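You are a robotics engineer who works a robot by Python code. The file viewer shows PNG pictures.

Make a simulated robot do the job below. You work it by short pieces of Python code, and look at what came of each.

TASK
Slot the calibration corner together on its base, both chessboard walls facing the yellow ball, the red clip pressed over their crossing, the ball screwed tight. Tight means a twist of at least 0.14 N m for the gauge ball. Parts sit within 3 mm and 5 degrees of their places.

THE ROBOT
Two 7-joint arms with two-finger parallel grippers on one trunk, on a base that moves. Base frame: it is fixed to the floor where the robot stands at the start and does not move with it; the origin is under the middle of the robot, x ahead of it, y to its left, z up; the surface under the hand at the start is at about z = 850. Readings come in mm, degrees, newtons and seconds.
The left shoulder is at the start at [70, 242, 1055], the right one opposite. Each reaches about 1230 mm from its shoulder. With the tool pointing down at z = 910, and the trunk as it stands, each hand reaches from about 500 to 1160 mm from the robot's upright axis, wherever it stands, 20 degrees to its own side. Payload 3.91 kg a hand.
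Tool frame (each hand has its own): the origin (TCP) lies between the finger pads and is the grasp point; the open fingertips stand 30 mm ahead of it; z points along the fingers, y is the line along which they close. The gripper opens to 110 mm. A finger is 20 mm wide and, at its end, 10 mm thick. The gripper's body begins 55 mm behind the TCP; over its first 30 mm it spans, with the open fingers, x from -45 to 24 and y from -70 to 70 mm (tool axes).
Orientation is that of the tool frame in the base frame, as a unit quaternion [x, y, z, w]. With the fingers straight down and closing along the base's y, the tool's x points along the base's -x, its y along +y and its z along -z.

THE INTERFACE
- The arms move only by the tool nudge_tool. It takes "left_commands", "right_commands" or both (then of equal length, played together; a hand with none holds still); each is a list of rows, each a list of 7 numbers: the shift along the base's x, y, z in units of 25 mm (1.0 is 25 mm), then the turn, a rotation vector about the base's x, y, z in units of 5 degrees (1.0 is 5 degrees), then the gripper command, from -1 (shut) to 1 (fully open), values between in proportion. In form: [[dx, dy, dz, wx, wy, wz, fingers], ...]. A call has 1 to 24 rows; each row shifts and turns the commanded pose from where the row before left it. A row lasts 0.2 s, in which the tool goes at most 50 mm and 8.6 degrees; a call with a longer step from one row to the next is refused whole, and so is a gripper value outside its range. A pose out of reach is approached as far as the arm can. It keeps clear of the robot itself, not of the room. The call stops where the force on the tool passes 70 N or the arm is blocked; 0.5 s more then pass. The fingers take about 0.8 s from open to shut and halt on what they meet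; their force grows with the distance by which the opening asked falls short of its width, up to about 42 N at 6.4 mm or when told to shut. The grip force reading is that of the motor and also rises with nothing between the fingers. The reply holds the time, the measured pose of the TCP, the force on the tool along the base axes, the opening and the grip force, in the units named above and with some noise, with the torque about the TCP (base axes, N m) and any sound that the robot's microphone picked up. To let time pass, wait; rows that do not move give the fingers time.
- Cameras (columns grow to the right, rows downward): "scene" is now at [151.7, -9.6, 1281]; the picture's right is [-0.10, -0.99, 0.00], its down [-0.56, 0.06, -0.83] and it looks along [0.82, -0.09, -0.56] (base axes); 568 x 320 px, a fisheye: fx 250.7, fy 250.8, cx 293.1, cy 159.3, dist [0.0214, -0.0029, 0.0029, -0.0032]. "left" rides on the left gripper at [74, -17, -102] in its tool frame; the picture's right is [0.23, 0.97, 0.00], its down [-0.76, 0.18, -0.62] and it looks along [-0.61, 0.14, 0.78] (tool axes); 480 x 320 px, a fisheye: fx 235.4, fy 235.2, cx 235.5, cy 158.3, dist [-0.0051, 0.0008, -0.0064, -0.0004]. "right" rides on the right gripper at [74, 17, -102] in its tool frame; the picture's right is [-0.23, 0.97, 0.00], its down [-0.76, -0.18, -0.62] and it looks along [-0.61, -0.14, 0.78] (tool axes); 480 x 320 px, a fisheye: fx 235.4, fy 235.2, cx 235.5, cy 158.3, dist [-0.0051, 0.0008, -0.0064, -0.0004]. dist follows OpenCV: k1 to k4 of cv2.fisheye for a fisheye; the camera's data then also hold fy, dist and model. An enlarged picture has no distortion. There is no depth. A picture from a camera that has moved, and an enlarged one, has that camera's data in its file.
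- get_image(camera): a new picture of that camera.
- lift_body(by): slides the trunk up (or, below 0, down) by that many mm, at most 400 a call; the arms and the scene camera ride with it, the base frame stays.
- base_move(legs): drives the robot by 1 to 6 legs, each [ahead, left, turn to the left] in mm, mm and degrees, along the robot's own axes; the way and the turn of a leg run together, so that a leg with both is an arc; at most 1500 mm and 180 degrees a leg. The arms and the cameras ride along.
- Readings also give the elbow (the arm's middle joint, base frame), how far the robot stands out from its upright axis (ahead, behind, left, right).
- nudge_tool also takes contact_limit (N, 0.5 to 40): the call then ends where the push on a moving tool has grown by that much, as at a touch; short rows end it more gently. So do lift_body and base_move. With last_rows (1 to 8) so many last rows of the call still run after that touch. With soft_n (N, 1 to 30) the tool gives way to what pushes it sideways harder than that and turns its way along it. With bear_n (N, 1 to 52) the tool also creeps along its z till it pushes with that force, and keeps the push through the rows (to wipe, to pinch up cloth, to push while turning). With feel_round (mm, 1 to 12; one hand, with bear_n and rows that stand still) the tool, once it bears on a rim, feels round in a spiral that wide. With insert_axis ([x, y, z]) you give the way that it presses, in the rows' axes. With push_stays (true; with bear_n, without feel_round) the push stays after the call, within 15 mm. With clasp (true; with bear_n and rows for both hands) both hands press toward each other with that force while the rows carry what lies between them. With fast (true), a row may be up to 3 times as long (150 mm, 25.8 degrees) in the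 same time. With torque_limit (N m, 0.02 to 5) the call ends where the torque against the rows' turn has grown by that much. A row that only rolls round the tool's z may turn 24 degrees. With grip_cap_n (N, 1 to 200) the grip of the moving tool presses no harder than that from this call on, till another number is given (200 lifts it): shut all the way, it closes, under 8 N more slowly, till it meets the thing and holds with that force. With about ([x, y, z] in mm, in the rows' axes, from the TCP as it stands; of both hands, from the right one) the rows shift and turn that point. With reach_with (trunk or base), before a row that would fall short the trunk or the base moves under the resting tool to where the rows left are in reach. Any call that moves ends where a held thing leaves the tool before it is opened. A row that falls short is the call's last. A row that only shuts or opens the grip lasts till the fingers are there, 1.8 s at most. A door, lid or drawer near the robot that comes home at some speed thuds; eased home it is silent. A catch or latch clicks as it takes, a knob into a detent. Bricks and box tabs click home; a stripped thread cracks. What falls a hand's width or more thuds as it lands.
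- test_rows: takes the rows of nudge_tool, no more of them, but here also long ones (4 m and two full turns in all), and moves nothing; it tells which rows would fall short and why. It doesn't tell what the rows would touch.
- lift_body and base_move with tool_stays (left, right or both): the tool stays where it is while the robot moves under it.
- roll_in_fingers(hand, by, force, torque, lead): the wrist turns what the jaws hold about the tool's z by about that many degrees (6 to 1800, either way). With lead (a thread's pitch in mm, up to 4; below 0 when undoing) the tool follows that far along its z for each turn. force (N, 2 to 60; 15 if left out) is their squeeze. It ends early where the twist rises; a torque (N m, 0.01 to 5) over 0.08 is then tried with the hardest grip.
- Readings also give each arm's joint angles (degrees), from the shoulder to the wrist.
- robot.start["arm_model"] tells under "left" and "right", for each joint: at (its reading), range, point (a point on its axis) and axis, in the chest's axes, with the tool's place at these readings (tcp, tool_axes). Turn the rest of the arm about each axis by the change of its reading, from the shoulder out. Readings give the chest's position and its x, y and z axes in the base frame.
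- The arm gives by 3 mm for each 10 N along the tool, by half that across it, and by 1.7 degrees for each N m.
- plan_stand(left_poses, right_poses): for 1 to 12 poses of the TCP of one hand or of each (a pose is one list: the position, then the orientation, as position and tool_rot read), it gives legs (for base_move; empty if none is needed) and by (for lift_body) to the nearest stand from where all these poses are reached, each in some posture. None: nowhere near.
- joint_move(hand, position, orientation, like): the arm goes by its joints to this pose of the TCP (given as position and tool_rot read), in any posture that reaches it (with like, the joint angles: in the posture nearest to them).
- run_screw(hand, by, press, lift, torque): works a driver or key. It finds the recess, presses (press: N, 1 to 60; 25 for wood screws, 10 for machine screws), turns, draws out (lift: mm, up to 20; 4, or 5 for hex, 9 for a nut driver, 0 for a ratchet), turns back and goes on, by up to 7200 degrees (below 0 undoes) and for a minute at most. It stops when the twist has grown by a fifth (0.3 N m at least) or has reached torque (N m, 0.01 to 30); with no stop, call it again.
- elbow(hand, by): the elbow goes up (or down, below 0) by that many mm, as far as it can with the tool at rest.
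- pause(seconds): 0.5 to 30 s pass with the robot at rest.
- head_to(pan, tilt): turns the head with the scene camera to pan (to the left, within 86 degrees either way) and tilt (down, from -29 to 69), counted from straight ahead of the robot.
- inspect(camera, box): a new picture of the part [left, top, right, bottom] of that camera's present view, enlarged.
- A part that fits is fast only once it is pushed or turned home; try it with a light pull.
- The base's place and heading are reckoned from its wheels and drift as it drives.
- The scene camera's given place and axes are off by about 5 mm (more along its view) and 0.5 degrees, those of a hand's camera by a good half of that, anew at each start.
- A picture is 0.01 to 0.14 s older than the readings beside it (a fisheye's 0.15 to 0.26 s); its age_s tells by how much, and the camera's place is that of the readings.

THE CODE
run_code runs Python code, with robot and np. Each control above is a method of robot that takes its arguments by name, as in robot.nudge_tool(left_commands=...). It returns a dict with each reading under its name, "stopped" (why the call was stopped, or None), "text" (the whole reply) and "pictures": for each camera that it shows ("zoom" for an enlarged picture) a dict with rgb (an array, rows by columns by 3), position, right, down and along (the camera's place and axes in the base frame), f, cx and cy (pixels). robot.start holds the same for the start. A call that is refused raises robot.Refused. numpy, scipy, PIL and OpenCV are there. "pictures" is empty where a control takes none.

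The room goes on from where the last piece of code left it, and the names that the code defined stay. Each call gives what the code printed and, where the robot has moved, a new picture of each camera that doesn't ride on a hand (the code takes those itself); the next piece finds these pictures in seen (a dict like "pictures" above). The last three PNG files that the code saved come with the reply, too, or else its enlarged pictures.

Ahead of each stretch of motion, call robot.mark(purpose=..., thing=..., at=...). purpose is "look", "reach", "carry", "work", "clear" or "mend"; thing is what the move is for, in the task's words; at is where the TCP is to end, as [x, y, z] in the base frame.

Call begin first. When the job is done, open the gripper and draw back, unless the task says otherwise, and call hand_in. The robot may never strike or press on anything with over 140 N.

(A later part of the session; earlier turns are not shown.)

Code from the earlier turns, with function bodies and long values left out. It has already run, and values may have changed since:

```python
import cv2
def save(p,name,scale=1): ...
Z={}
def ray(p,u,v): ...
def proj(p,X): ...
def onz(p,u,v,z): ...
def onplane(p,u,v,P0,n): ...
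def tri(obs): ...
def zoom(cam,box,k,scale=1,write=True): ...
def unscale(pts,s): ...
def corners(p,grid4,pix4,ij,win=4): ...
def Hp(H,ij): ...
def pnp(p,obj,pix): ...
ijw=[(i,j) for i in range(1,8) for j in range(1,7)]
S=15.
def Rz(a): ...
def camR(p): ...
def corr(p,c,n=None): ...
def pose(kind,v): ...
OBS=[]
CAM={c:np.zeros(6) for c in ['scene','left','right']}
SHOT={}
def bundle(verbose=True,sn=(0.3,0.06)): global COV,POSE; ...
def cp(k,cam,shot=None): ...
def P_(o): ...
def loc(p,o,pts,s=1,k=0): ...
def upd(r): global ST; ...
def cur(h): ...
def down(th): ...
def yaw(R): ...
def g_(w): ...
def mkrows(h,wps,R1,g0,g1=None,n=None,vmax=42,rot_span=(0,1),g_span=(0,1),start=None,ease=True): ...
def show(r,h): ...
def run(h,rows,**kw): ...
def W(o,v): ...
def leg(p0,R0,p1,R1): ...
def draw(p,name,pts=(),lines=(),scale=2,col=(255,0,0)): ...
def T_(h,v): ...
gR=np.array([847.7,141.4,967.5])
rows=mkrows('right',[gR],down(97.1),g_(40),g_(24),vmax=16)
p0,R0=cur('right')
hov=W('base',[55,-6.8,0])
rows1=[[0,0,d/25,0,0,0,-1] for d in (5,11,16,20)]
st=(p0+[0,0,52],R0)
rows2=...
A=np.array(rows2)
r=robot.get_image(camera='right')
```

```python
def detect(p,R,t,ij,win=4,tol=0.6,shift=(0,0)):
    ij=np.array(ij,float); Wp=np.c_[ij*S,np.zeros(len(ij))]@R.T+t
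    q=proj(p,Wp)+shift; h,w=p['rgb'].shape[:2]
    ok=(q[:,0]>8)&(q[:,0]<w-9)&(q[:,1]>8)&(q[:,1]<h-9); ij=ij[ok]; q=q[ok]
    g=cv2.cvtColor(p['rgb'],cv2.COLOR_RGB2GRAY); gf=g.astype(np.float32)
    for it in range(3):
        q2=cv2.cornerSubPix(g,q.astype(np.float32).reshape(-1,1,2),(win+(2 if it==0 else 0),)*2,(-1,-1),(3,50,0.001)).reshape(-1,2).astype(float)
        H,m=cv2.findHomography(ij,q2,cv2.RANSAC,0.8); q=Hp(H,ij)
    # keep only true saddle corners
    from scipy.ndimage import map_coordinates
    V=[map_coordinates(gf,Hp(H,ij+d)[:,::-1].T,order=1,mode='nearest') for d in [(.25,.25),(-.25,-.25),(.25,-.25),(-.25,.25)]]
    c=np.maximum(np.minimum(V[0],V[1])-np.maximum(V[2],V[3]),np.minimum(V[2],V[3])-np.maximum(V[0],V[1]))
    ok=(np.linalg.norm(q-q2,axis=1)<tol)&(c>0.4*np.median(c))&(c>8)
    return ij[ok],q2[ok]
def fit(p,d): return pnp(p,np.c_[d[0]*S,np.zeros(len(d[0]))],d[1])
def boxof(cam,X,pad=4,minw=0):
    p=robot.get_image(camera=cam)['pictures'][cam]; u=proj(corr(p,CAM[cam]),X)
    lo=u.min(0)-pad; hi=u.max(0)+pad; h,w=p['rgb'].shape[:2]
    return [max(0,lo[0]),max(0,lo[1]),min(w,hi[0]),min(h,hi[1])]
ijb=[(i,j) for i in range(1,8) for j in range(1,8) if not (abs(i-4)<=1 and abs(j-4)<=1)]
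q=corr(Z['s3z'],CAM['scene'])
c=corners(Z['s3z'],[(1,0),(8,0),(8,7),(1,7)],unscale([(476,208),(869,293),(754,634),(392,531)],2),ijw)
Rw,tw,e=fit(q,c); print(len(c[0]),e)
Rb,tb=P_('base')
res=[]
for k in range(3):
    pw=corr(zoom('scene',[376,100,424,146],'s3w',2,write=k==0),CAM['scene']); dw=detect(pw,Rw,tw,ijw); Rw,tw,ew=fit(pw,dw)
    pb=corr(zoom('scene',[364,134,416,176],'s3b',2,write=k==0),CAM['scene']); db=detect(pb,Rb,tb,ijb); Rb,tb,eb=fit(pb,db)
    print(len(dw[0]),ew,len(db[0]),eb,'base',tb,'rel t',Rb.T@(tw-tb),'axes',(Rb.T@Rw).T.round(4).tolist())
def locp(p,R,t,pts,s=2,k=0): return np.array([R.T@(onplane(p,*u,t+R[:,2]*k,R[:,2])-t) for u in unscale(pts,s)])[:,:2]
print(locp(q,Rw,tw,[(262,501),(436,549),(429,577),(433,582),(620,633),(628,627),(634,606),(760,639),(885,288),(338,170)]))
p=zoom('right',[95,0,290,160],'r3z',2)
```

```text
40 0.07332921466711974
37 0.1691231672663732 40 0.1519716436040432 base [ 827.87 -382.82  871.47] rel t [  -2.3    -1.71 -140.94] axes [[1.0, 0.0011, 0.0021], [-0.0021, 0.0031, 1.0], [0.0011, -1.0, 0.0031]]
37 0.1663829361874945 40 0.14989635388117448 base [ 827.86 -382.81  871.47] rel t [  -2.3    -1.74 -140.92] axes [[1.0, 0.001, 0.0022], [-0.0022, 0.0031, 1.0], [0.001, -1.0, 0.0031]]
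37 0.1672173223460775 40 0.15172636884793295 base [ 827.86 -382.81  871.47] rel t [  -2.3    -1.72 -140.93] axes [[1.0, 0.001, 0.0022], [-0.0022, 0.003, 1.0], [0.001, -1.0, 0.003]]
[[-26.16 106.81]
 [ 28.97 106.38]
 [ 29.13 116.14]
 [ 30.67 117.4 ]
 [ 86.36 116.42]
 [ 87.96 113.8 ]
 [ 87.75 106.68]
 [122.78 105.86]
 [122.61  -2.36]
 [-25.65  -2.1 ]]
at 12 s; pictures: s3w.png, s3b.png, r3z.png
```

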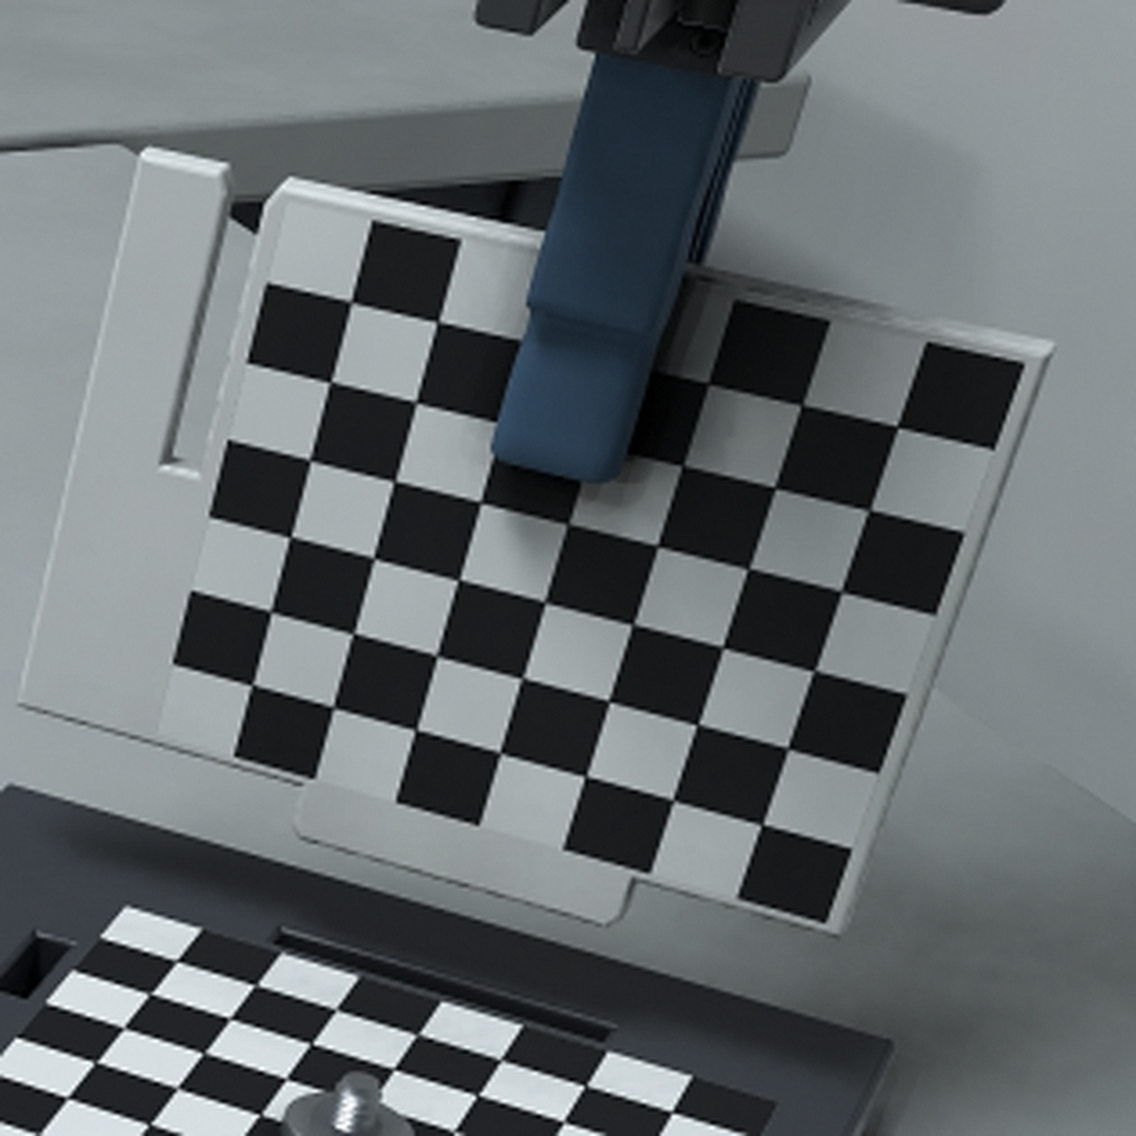

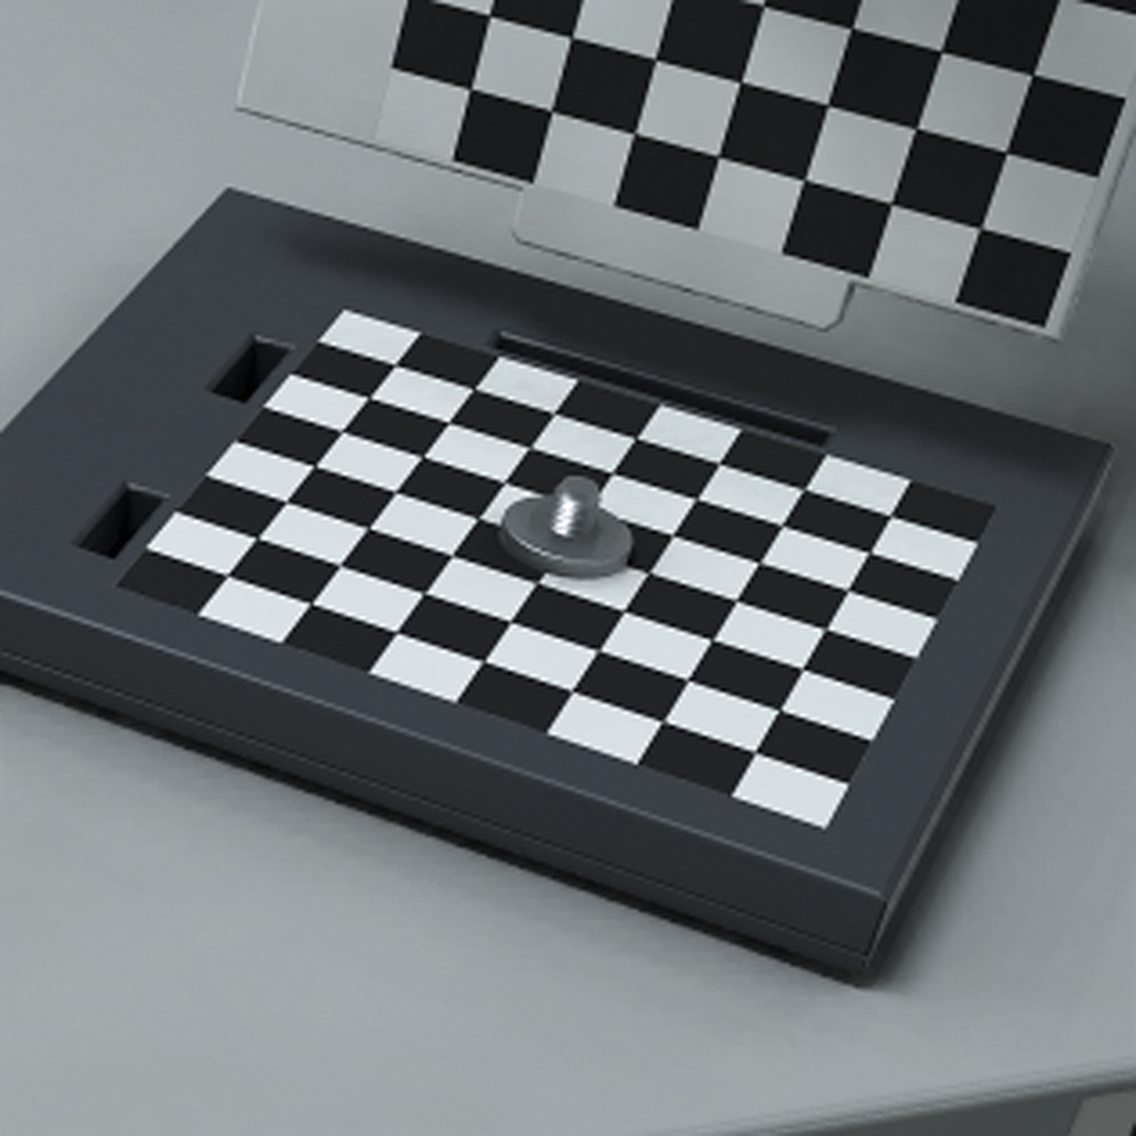

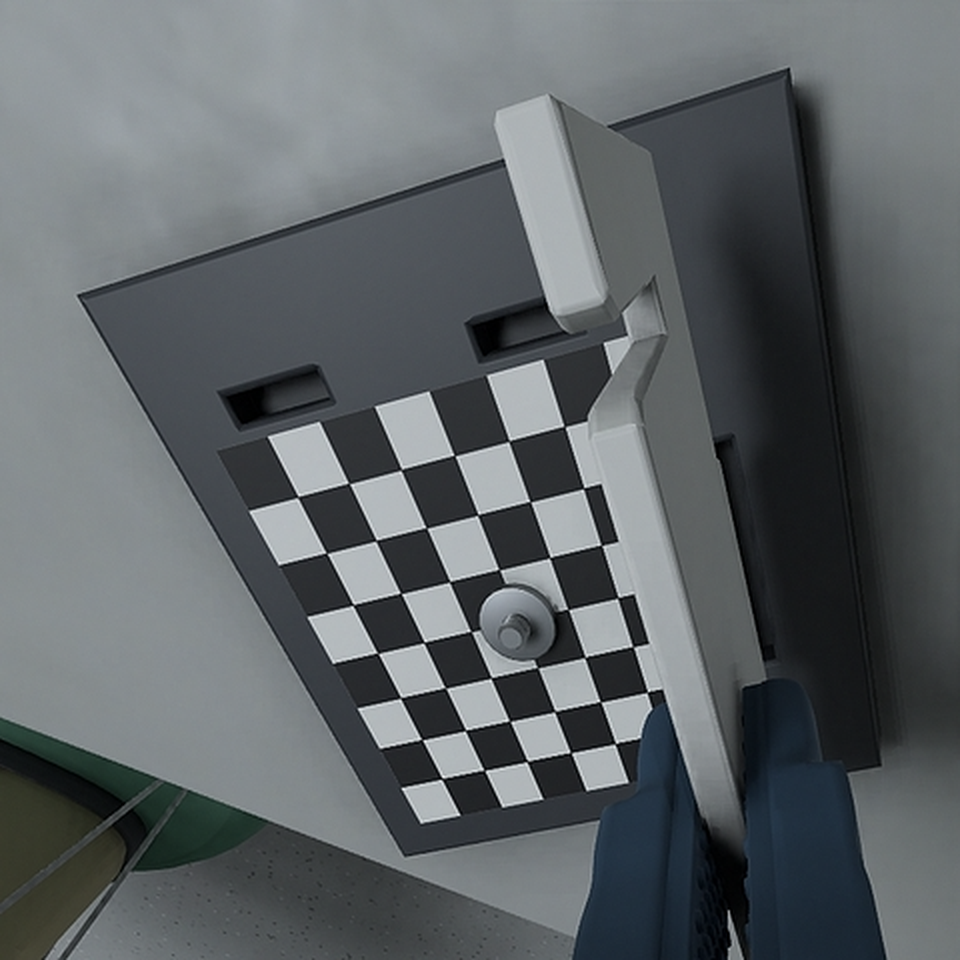

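```python
q=corr(Z['r3z'],CAM['right']); Rb,tb=P_('base')
ijv=[x for x in ijb if x[1]>=2]
c=corners(Z['r3z'],[(0,8),(8,8),(7,2),(0,2)],unscale([(218,450),(419,824),(616,744),(545,360)],2),ijv,win=3)
Rh,th,e=fit(q,c); d3=detect(q,Rh,th,ijv,win=3); Rh,th,e=fit(q,d3); print(len(d3[0]),e,th,Rh.T.round(4).tolist())
print('short2',locp(q,Rh,th,[(218,392),(317,364),(333,403),(238,431)]))
print('short1',locp(q,Rh,th,[(464,320),(478,363)]))
print('long back edge',locp(q,Rh,th,[(734,435),(776,659)]))
print('outline',locp(q,Rh,th,[(78,296),(790,69),(880,767),(405,856)]))
pT,RT=cur('right')
print('tcp in base',Rh.T@(pT-th))
print('wall bottom back edge',locp(q,Rh,th,[(652,154),(718,458)],k=-34.4),'tab',locp(q,Rh,th,[(721,460),(764,680)],k=-24))
print('wall top',locp(q,Rh,th,[(497,112),(551,96),(593,437),(641,425)],k=-143))
print('cam in base',Rh.T@(q['position']-th))
OBS.append(('right','r3',Z['r3z'],'base',*d3))
pb=corr(Z['s3b'],CAM['scene']); OBS.append(('scene','s3',Z['s3b'],'base',*detect(pb,Rb,tb,ijb)))
X=bundle()
```

```text
6 0.0014348672417635357 [ 814.33 -382.03  850.2 ] [[-0.6473, -0.7303, 0.218], [-0.7587, 0.6447, -0.093], [-0.0727, -0.2256, -0.9715]]
short2 [[-20.93 122.16]
 [-20.23  89.13]
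 [-10.39  88.65]
 [-10.51 120.99]]
short1 [[-19.77  43.43]
 [ -9.62  43.11]]
long back edge [[ 22.73 -21.68]
 [ 83.74 -21.44]]
outline [[-51.83 152.15]
 [-46.47 -49.91]
 [122.72 -47.13]
 [128.35 124.68]]
tcp in base [  78.86  -29.38 -139.44]
wall bottom back edge [[-30.61 -20.55]
 [ 27.64 -21.59]] tab [[ 28.1  -20.59]
 [ 83.8  -20.37]]
wall top [[ -8.47 -22.63]
 [ -8.16 -28.82]
 [ 23.42 -24.03]
 [ 23.5  -30.25]]
cam in base [  30.48  -56.56 -256.92]
scene [-2.12  4.52 -5.12 -0.43  0.56 -0.27] +- [1.6  1.78 1.45 0.05 0.13 0.1 ]
left [ 1.8  -0.24  1.    0.15  0.23  0.05] +- [1.58 1.94 2.07 0.23 0.19 0.14]
right [-1.28  0.34 -3.61 -0.33 -0.34 -0.34] +- [0.53 1.33 1.65 0.09 0.11 0.13]
base [ 824.69 -382.99  871.22  228.38    0.     -0.01] +- [0.35 0.46 2.07 0.15 0.02 0.02]
wR [837.5  200.27 973.82   6.94  -0.     0.09] +- [1.6  0.5  2.07 0.16 0.04 0.06]
wL [814.33 399.33 973.5    6.9   -0.    -0.01] +- [2.11 0.5  2.08 0.17 0.04 0.07]
 shot l0 [-0.    0.03 -0.01  0.01  0.01  0.  ]
 shot r0 [-0.   -0.03 -0.85  0.08  0.01 -0.16]
 shot r3 [ 0.03 -0.01  0.87  0.06  0.09  0.16]
 shot s0 [ 0.05  0.1   0.11 -0.01  0.02 -0.  ]
 shot s3 [-0.07 -0.09 -0.13  0.   -0.01 -0.01]
rms [0.08, 0.08, 0.13, 0.09, 0.11, 0.12, 1.25, 0.12]
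at 12 s; pictures: none, as the robot has not moved
```

```python
OBS.pop(-2); SHOT.pop('r3'); X=bundle(False)
q=corr(Z['r3z'],CAM['right']); Rb,tb=P_('base')
draw(q,'chk.png',pts=[W('base',(i*15,j*15,0)) for i in range(9) for j in range(9)])
d3=detect(q,Rb,tb,ijv,win=3); Rh,th,e=fit(q,d3); print(len(d3[0]),e,th,Rh.T.round(4).tolist())
print('short2',locp(q,Rh,th,[(218,392),(317,364),(333,403),(238,431)]))
print('short1',locp(q,Rh,th,[(464,320),(478,363)]))
print('long back edge',locp(q,Rh,th,[(734,435),(776,659)]))
print('outline',locp(q,Rh,th,[(78,296),(790,69),(880,767),(405,856)]))
pT,RT=cur('right')
print('tcp in base',Rh.T@(pT-th))
print('wall bottom back edge',locp(q,Rh,th,[(652,154),(718,458)],k=-34.4),'tab',locp(q,Rh,th,[(721,460),(764,680)],k=-24))
print('wall top',locp(q,Rh,th,[(497,112),(551,96),(593,437),(641,425)],k=-143))
print('cam in base',Rh.T@(q['position']-th))
```

```text
32 0.07213095516043232 [ 827.5  -383.54  872.29] [[-0.6624, -0.7491, -0.0008], [-0.7491, 0.6624, 0.0002], [0.0004, 0.0008, -1.0]]
short2 [[-11.64 111.36]
 [-11.51  84.22]
 [ -3.    84.65]
 [ -2.74 111.51]]
short1 [[-11.78  45.55]
 [ -2.85  45.83]]
long back edge [[ 26.52 -11.36]
 [ 88.2  -10.51]]
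outline [[-36.58 131.83]
 [-36.69 -37.1 ]
 [132.36 -36.55]
 [131.83 131.55]]
tcp in base [  53.59   -5.01 -133.36]
wall bottom back edge [[-28.87  -8.17]
 [ 23.56  -8.31]] tab [[26.33 -8.25]
 [82.63 -7.24]]
wall top [[-29.59  -2.96]
 [-29.49  -7.75]
 [ -4.17  -2.98]
 [ -4.12  -8.1 ]]
cam in base [ -19.73  -21.   -239.45]
at 12 s; pictures: chk.png
```

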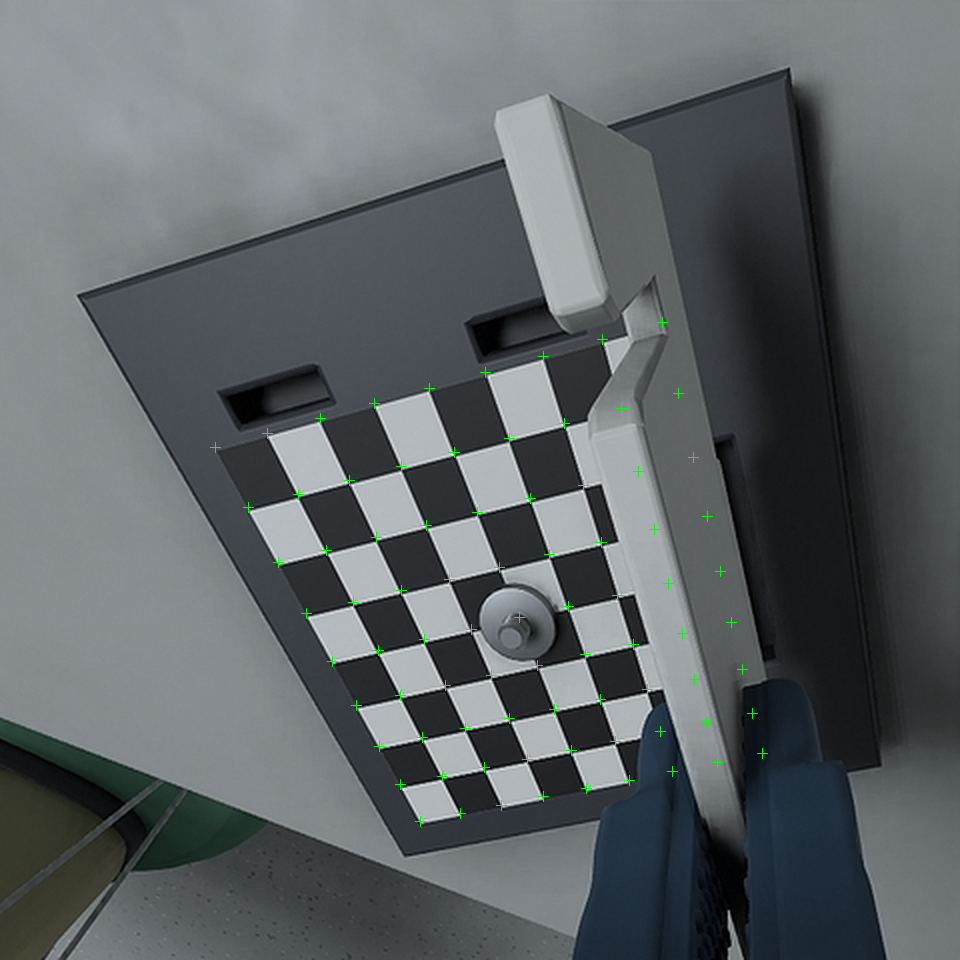

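```python
OBS.append(('right','r3',Z['r3z'],'base',*d3)); X=bundle()
Rb,tb=P_('base')
def meas(Rw,tw,Rb,tb,boxw,boxb,ijw_=ijw,ijb_=ijb,name=None):
    pw=corr(zoom('scene',boxw,name or 'mw',2,write=name is not None),CAM['scene']); dw=detect(pw,Rw,tw,ijw_); Rw,tw,ew=fit(pw,dw)
    pb=corr(zoom('scene',boxb,'mb',2,write=False),CAM['scene']); db=detect(pb,Rb,tb,ijb_); Rb,tb,eb=fit(pb,db)
    print(len(dw[0]),round(ew,2),len(db[0]),round(eb,2),'base',tb,'yaw %.2f'%np.degrees(np.arctan2(Rb[1,0],Rb[0,0])),'rel t',Rb.T@(tw-tb),'axes',(Rb.T@Rw).T.round(4).tolist())
    return Rw,tw,Rb,tb
p0,R0=cur('right')
d=Rb@np.array([2.0,-2.1,20.0])
rows=[list(np.r_[d*f/25,0,0,0,-1]) for f in (0.3,0.35,0.25,0.1)]
r=run('right',rows)
p1,R1=cur('right'); print('moved',Rb.T@(p1-p0))
tw=tw+(p1-p0)
Rw,tw,Rb2,tb2=meas(Rw,tw,Rb,tb,[370,100,428,156],[360,130,420,178],name='s4')
print('tab',Rb2.T@(tw+Rw@[58.4,117.3,0]-tb2))
p=zoom('right',[95,0,290,160],'r4z',2)
```

```text
scene [-0.48  2.94 -3.41 -0.42  0.45 -0.34] +- [1.59 1.77 1.44 0.05 0.13 0.1 ]
left [ 1.21  0.59  1.63  0.08  0.21 -0.02] +- [1.58 1.94 2.07 0.23 0.19 0.14]
right [-1.98  0.9  -1.08 -0.45 -0.21 -0.21] +- [0.49 1.32 1.64 0.07 0.11 0.12]
base [ 827.67 -383.2   871.75  228.51   -0.      0.  ] +- [0.3  0.44 2.07 0.15 0.02 0.02]
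wR [839.09 199.95 974.4    7.07  -0.    -0.01] +- [1.59 0.48 2.07 0.16 0.04 0.06]
wL [815.68 398.99 974.05   7.02   0.    -0.02] +- [2.1  0.48 2.08 0.17 0.04 0.07]
 shot l0 [ 0.01  0.02 -0.    0.01  0.    0.01]
 shot r0 [ 0.   -0.03  0.25 -0.03 -0.03 -0.  ]
 shot r3 [ 0.    0.   -0.23 -0.   -0.02  0.  ]
 shot s0 [ 0.08  0.1   0.06 -0.01  0.02 -0.  ]
 shot s3 [-0.1  -0.09 -0.07  0.   -0.   -0.  ]
rms [0.08, 0.05, 0.13, 0.09, 0.1, 0.12, 0.12, 0.06]
right t 13.6 pos [ 796.  -432.9  986.1] yaw 48.41 zaxis [-0.0025, 0.0055, -1.0] F [0.7, 0.3, -1.0] T [0.0, -0.01, 0.01] w 5.5 gf 42.2 stopped None
moved [ 4.15 -4.07 19.5 ]
37 0.15 40 0.12 base [ 827.65 -383.22  871.81] yaw -131.49 rel t [  -0.7    -4.52 -122.03] axes [[1.0, 0.0019, 0.0014], [-0.0014, 0.0058, 1.0], [0.0019, -1.0, 0.0058]]
tab [57.53 -3.72 -4.65]
at 14 s; pictures: scene, s4.png, r4z.png
```

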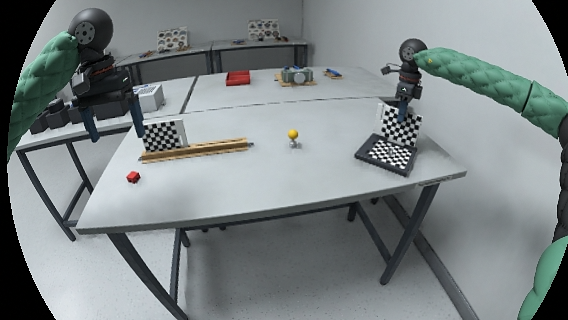

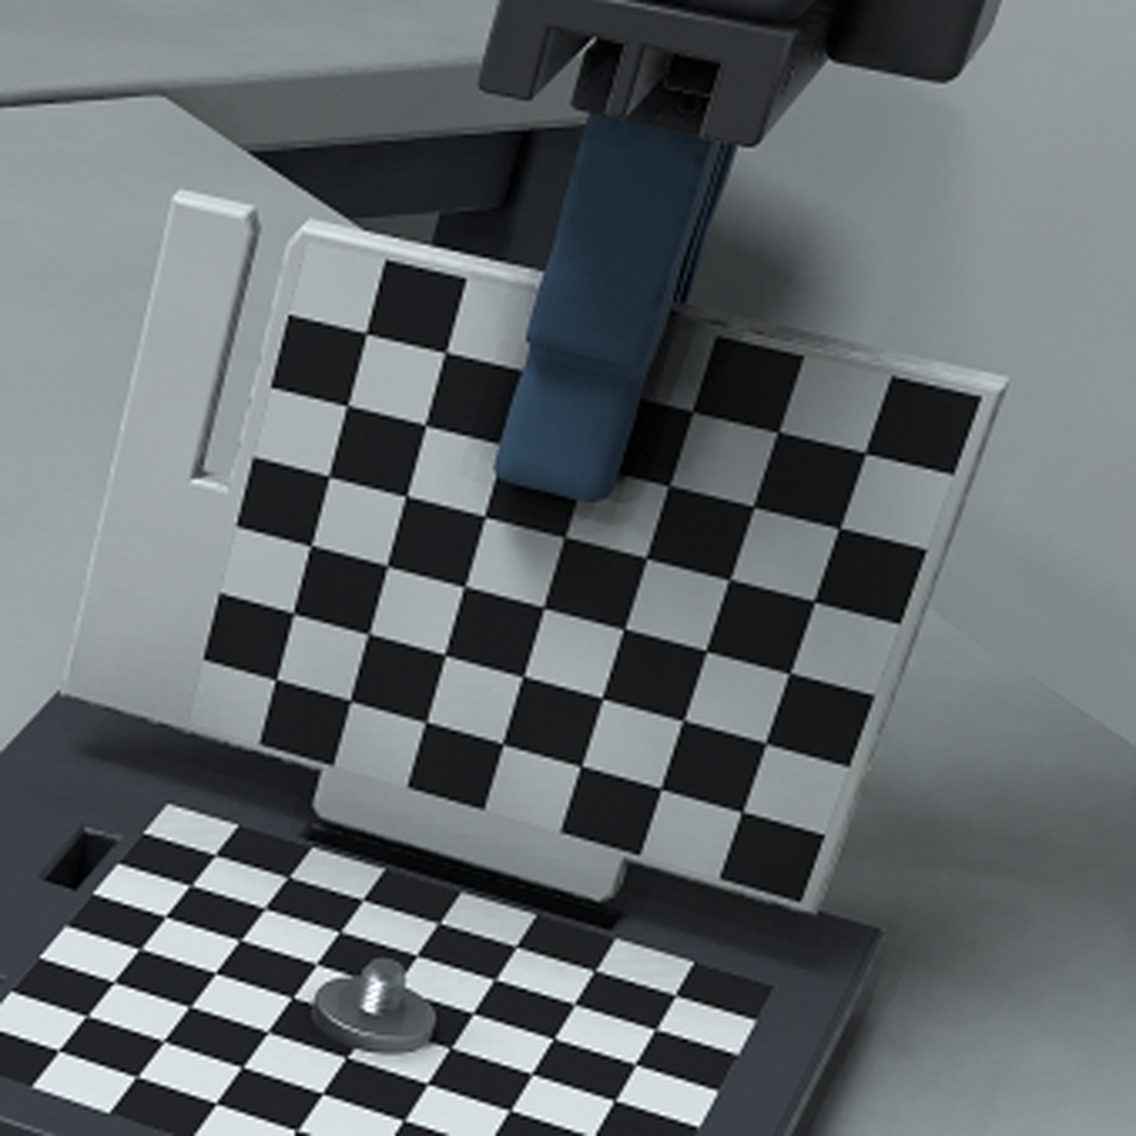

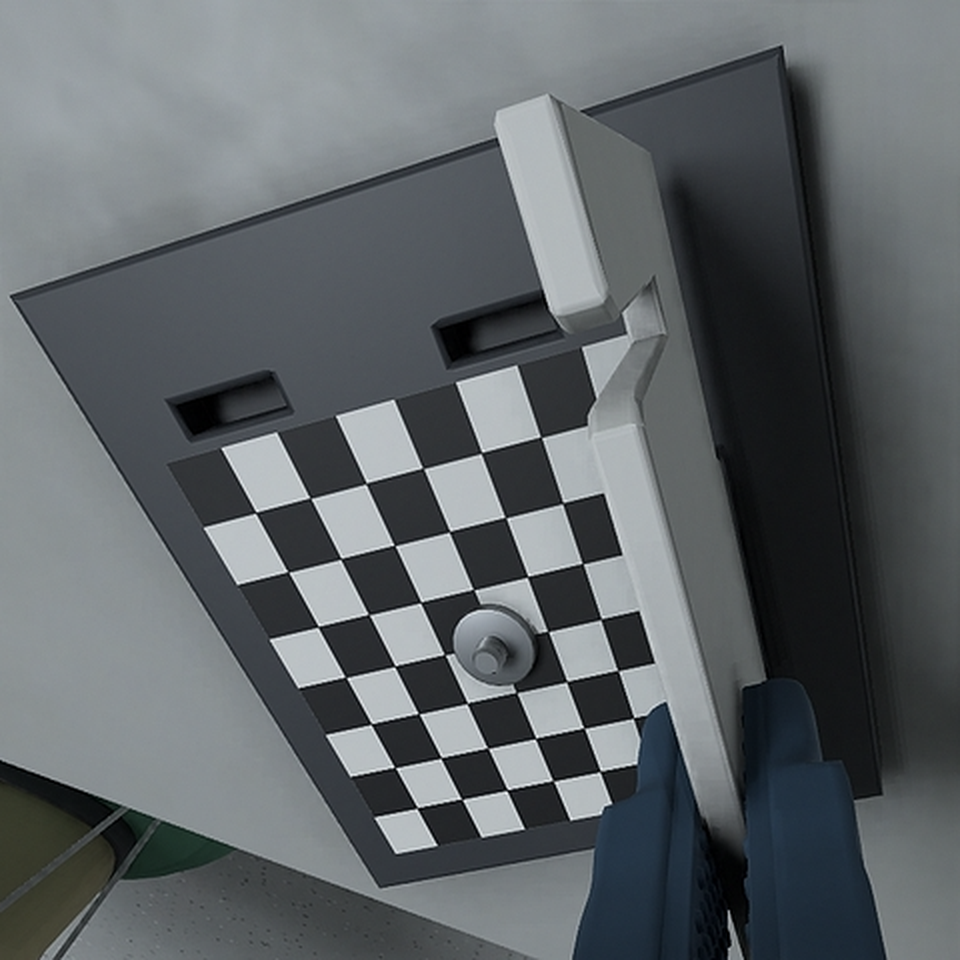

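```python
robot.mark(purpose='work',thing='chessboard wall into the long slot of the base',at=[796,-432,970])
d=Rb@np.array([0.2,-0.2,0])
rows=[list(np.r_[d/25+[0,0,-3/25],0,0,0,-1])]+[[0,0,-2.5/25,0,0,0,-1]]*7
r=run('right',rows,contact_limit=12)
print(r['text'][:300])
p2,_=cur('right'); tw=tw+[0,0,p2[2]-p1[2]]
Rw,tw,Rb2,tb2=meas(Rw,tw,Rb,tb,[370,102,428,160],[360,130,420,178],name='s5')
print('bottom edge',Rb2.T@(tw+Rw@[-26,106.5,0]-tb2),Rb2.T@(tw+Rw@[122,106.5,0]-tb2))
```

```text
right t 15.9 pos [ 796.4 -432.   973.3] yaw 48.41 zaxis [-0.0025, 0.0055, -1.0] F [0.7, 0.1, 2.7] T [-0.13, -0.01, 0.03] w 5.5 gf 42.1 stopped stopped in row 8 (right hand): the force on the tool changed by as much as was asked; the commanded pose now lies on the row's line, as far along as the tool got
time: 15.9
left_position: [564.9, 302.9, 1094.7]
left_tool_rot: [0.0, 1.0, 0.0, -0.001]
left_force: [0.3, 0.5, 1.0]
left_torque: [0.01, -0.01, -0.02]
left_grip_width: 110.2
left_finger_force: 0.0
left_joint angles: [88.3, 61.7, -57.4, 125.6, 108.3, -115.2, 67.8]
left_elbow: [353.3, 704.0, 1065.9]
ri
37 0.15 40 0.15 base [ 827.37 -383.05  872.09] yaw -131.50 rel t [  -0.7    -5.29 -107.04] axes [[1.0, 0.0022, -0.0009], [0.0009, 0.0065, 1.0], [0.0022, -1.0, 0.0065]]
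bottom edge [-26.61  -4.65  -0.52] [121.39  -4.32  -0.65]
at 16 s; pictures: scene, s5.png
```

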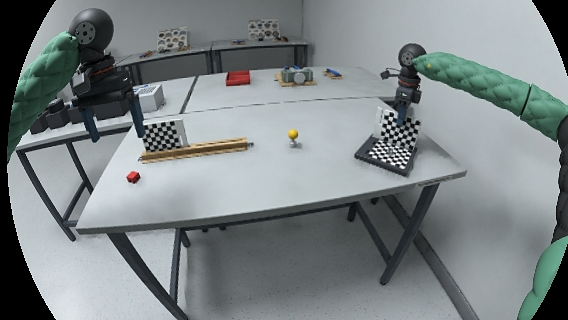

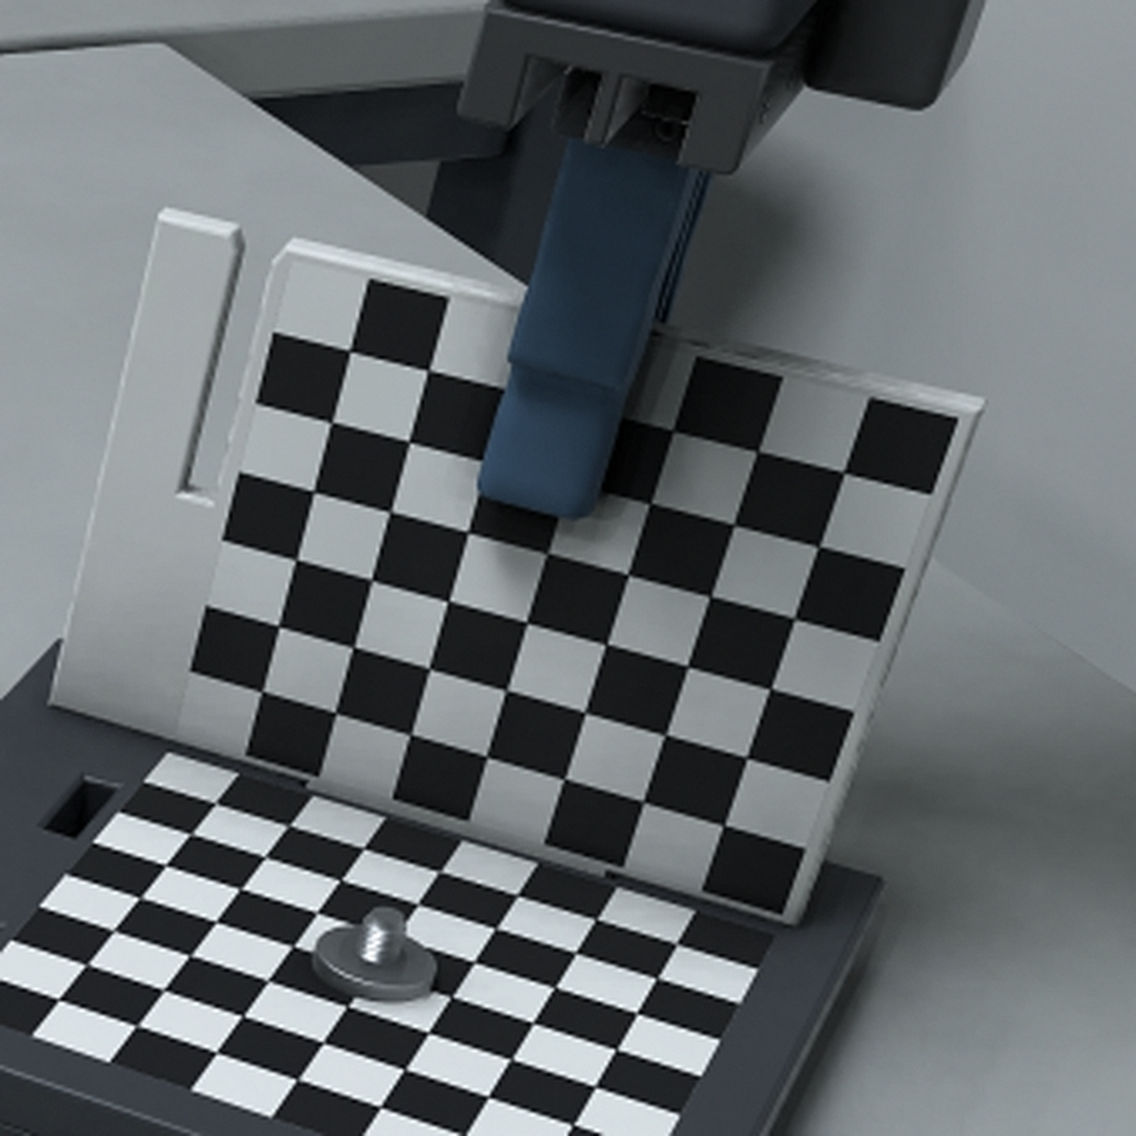

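```python
Rw1,tw1=Rw.copy(),tw.copy()
p0,R0=cur('right')
robot.mark(purpose='clear',thing='chessboard wall with the upward slot',at=(p0+[0,0,55]).tolist())
r=run('right',[[0,0,0,0,0,0,g_(34)]])
gL=W('wL',[66,7,3])+[-1,-2,0]; print(gL)
robot.mark(purpose='reach',thing='chessboard wall with the downward slot',at=gL.tolist())
rows1=[[0,0,d/25,0,0,0,g_(36)] for d in (10,20,24)]
st=(p0+[0,0,54],R0)
rows2=mkrows('right',[p0+[2,30,82],[815,-50,1075],gL+[0,-60,88],gL+[0,0,60]],down(97.0),g_(36),start=st,rot_span=(0.03,0.9),n=21)
A=np.array(rows2); print(np.linalg.norm(A[:,:3],axis=1).max()*25)
r=run('right',rows1+rows2)
p=zoom('right',[160,0,330,180],'r6z',write=False)
q=corr(p,CAM['right'])
top=[W('wL',v) for v in [(-2.6,-2,0),(146.5,-2,0),(146.5,-2,6),(-2.6,-2,6),(-2.6,-2,0)]]
draw(q,'r6z.png',lines=[top])
p=zoom('scene',[120,75,205,165],'s6z',2)
```

```text
right t 16.7 pos [ 796.3 -432.4  971.6] yaw 48.52 zaxis [-0.0026, 0.001, -1.0] F [0.4, 0.9, 0.8] T [0.01, 0.0, -0.02] w 34.7 gf 0.1 stopped None
    left_mean force: [0.07, 0.09, 0.01]
    right_mean force: [-0.1, -0.07, 0.58]
[825.73 331.85 967.04]
45.91122629469483
right t 22.7 pos [ 824.1  331.6 1027.1] yaw 97.29 zaxis [0.0017, -0.0041, -1.0] F [0.7, 0.4, 0.9] T [0.01, 0.0, -0.03] w 36.4 gf 0.1 stopped None
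at 23 s; pictures: scene, r6z.png, s6z.png
```

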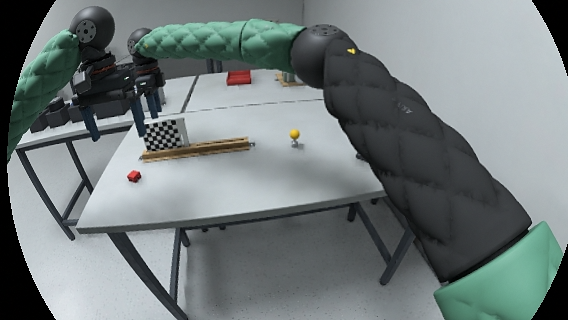

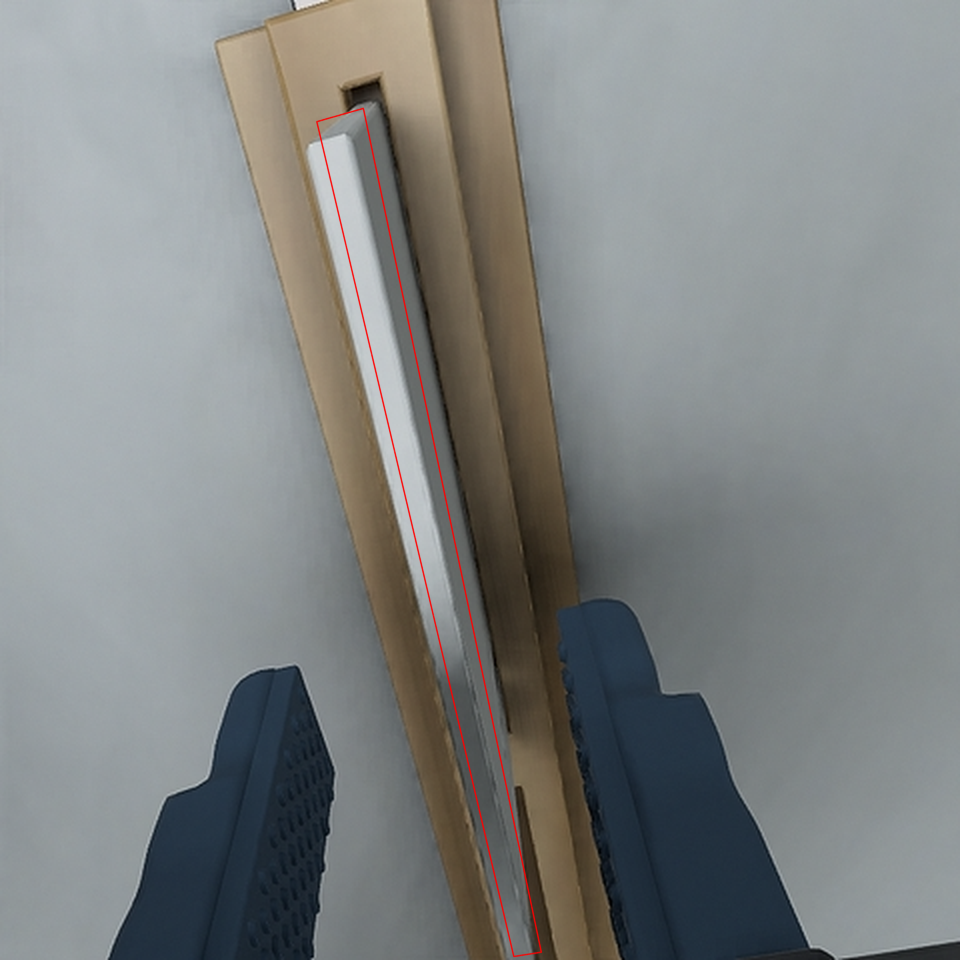

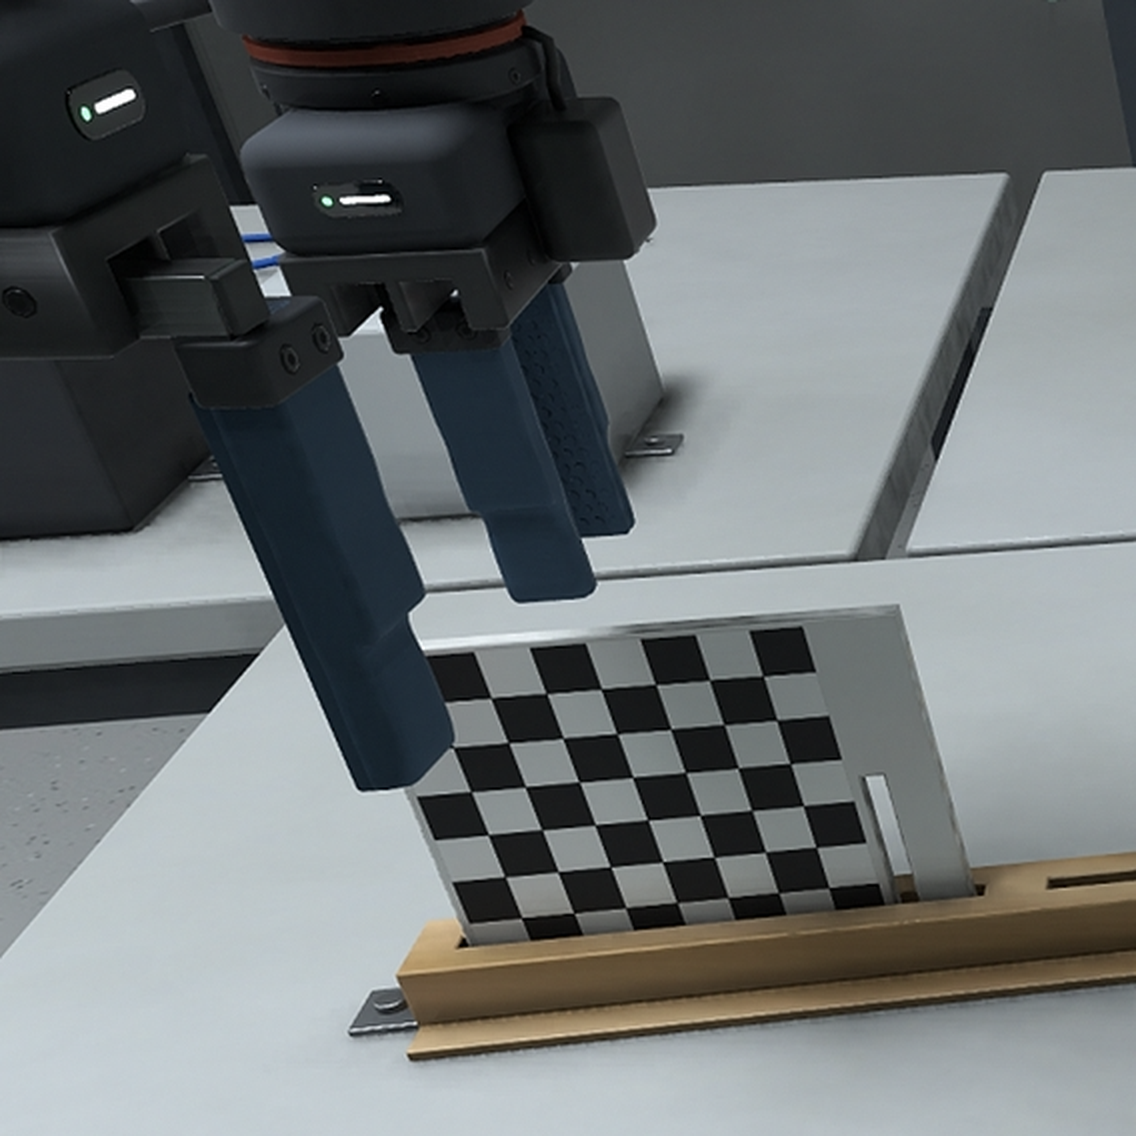

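```python
q=corr(Z['r6z'],CAM['right']); pT,RT=cur('right')
L=[]
for u in unscale([(307,146),(354,137),(504,956),(533,953)],2):
    X=onz(q,*u,978); L.append(RT.inv().apply(X-pT)); print(X,L[-1])
L=np.array(L); yn=L[:2].mean(0); yf=L[2:].mean(0)
y0=np.interp(0,[yf[0],yn[0]],[yf[1],yn[1]]); ang=np.degrees(np.arctan2(yn[1]-yf[1],yn[0]-yf[0])); print(y0,ang,'i at tcp',yn[0]-2.6)
```

```text
[813.97 399.3  978.  ] [68.65 -1.5  48.8 ]
[819.94 399.62 978.  ] [68.21  4.45 48.81]
[831.55 255.73 978.  ] [-75.99  -2.3   49.43]
[837.75 256.03 978.  ] [-76.48   3.89  49.44]
1.1531451706671778 0.2679537855969725 i at tcp 65.83052290860518
at 23 s; pictures: none, as the robot has not moved
```

```python
tgt=pT+RT.apply([0,1.3,0])+[0,0,-59]
rows=mkrows('right',[tgt],down(97.05),g_(36),g_(24),vmax=16)
r=run('right',rows+[[0,0,0,0,0,0,-1]])
r=robot.get_image(camera='right'); Z['r7']=r['pictures']['right']; save(Z['r7'],'r7.png',2)
p=zoom('scene',[130,100,200,165],'s7z',2)
q=corr(p,CAM['scene']); R,t=P_('wL'); d=detect(q,R,t,ijw); RL,tL,e=fit(q,d); print(len(d[0]),e,tL,RL.T.round(4).tolist())
pT,RT=cur('right'); inhand=(RT.inv().as_matrix()@RL,RT.inv().apply(tL-pT)); print(inhand, RL.T@(pT-tL))
```

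```text
right t 24.4 pos [827.5 329.5 964.6] yaw 96.81 zaxis [-0.0043, 0.0012, -1.0] F [-1.0, 0.3, 0.2] T [0.03, 0.1, 0.08] w 5.4 gf 41.7 stopped None
37 0.12259044463811002 [816.42 398.51 974.4 ] [[0.1221, -0.9925, -0.0001], [-0.007, -0.0008, -1.0], [0.9925, 0.1221, -0.0071]]
(array([[-1., -0.,  0.],
       [ 0., -0.,  1.],
       [-0.,  1.,  0.]]), array([69.85, -2.86, -9.67])) [69.84  9.77  2.64]
at 24 s; pictures: scene, r7.png, s7z.png
```

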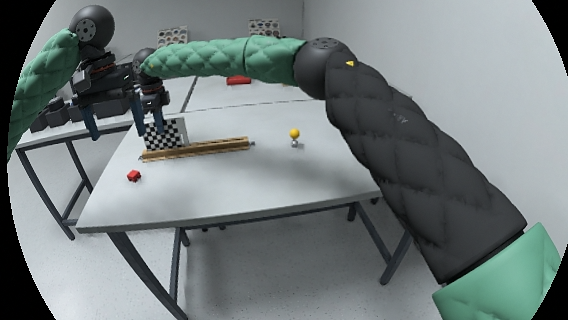

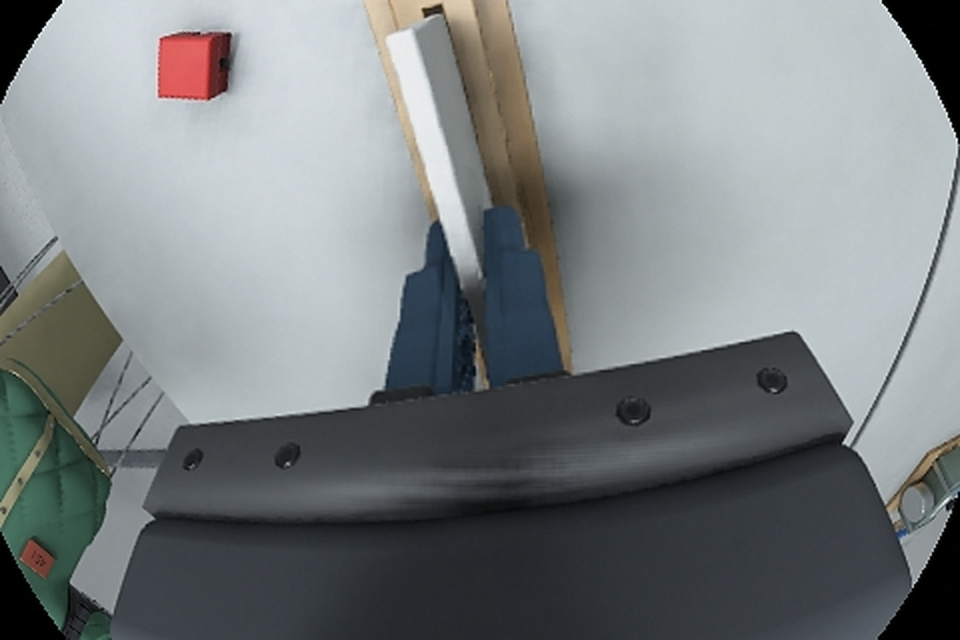

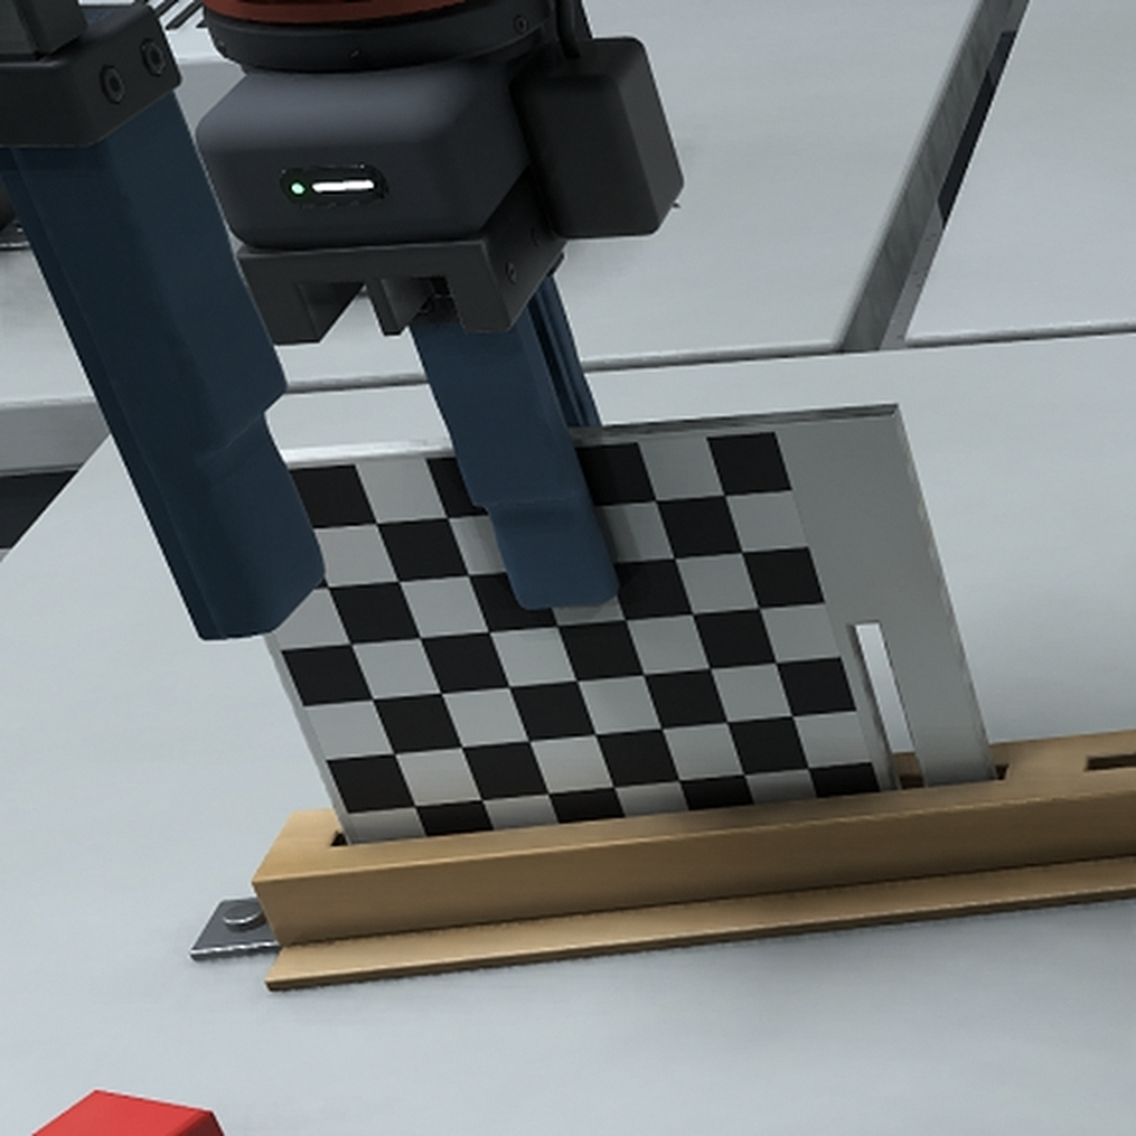

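```python
p=zoom('right',[65,5,130,60],'r7clip',2,write=False)
p0,R0=cur('right')
hov=W('base',[-7.25,54.5,0]); hov[2]=1093
robot.mark(purpose='carry',thing='chessboard wall with the downward slot',at=[hov[0],hov[1],969])
rows1=[[0,0,d/25,0,0,0,-1] for d in (5,11,16,20)]
st=(p0+[0,0,52],R0)
rows2=mkrows('right',[p0+[-2,-25,98],[815,50,1108],[800,-230,1118],hov+[1,20,14],hov],down(138.5),-1,start=st,rot_span=(0.05,0.85),n=20)
A=np.array(rows2); print(np.linalg.norm(A[:,:3],axis=1).max()*25)
print(robot.test_rows(right_commands=rows1+rows2)['text'])
r=run('right',rows1+rows2)
print(r['right_joint angles'],r['right_elbow'])
r=robot.get_image(camera='right'); Z['r8']=r['pictures']['right']; save(Z['r8'],'r8.png',2)
p=zoom('scene',[340,55,450,180],'s8z',2)
```

```text
43.720087782259405
every row is in reach
right t 30.2 pos [ 791.7 -340.7 1094.4] yaw 138.42 zaxis [0.0014, 0.0037, -1.0] F [1.1, -0.4, -1.2] T [0.02, 0.04, -0.01] w 5.4 gf 41.8 stopped None
[109.4, 52.9, -91.3, 95.5, -77.1, 102.5, -94.7] [405.6, -651.2, 1171.1]
at 30 s; pictures: scene, r8.png, s8z.png
```

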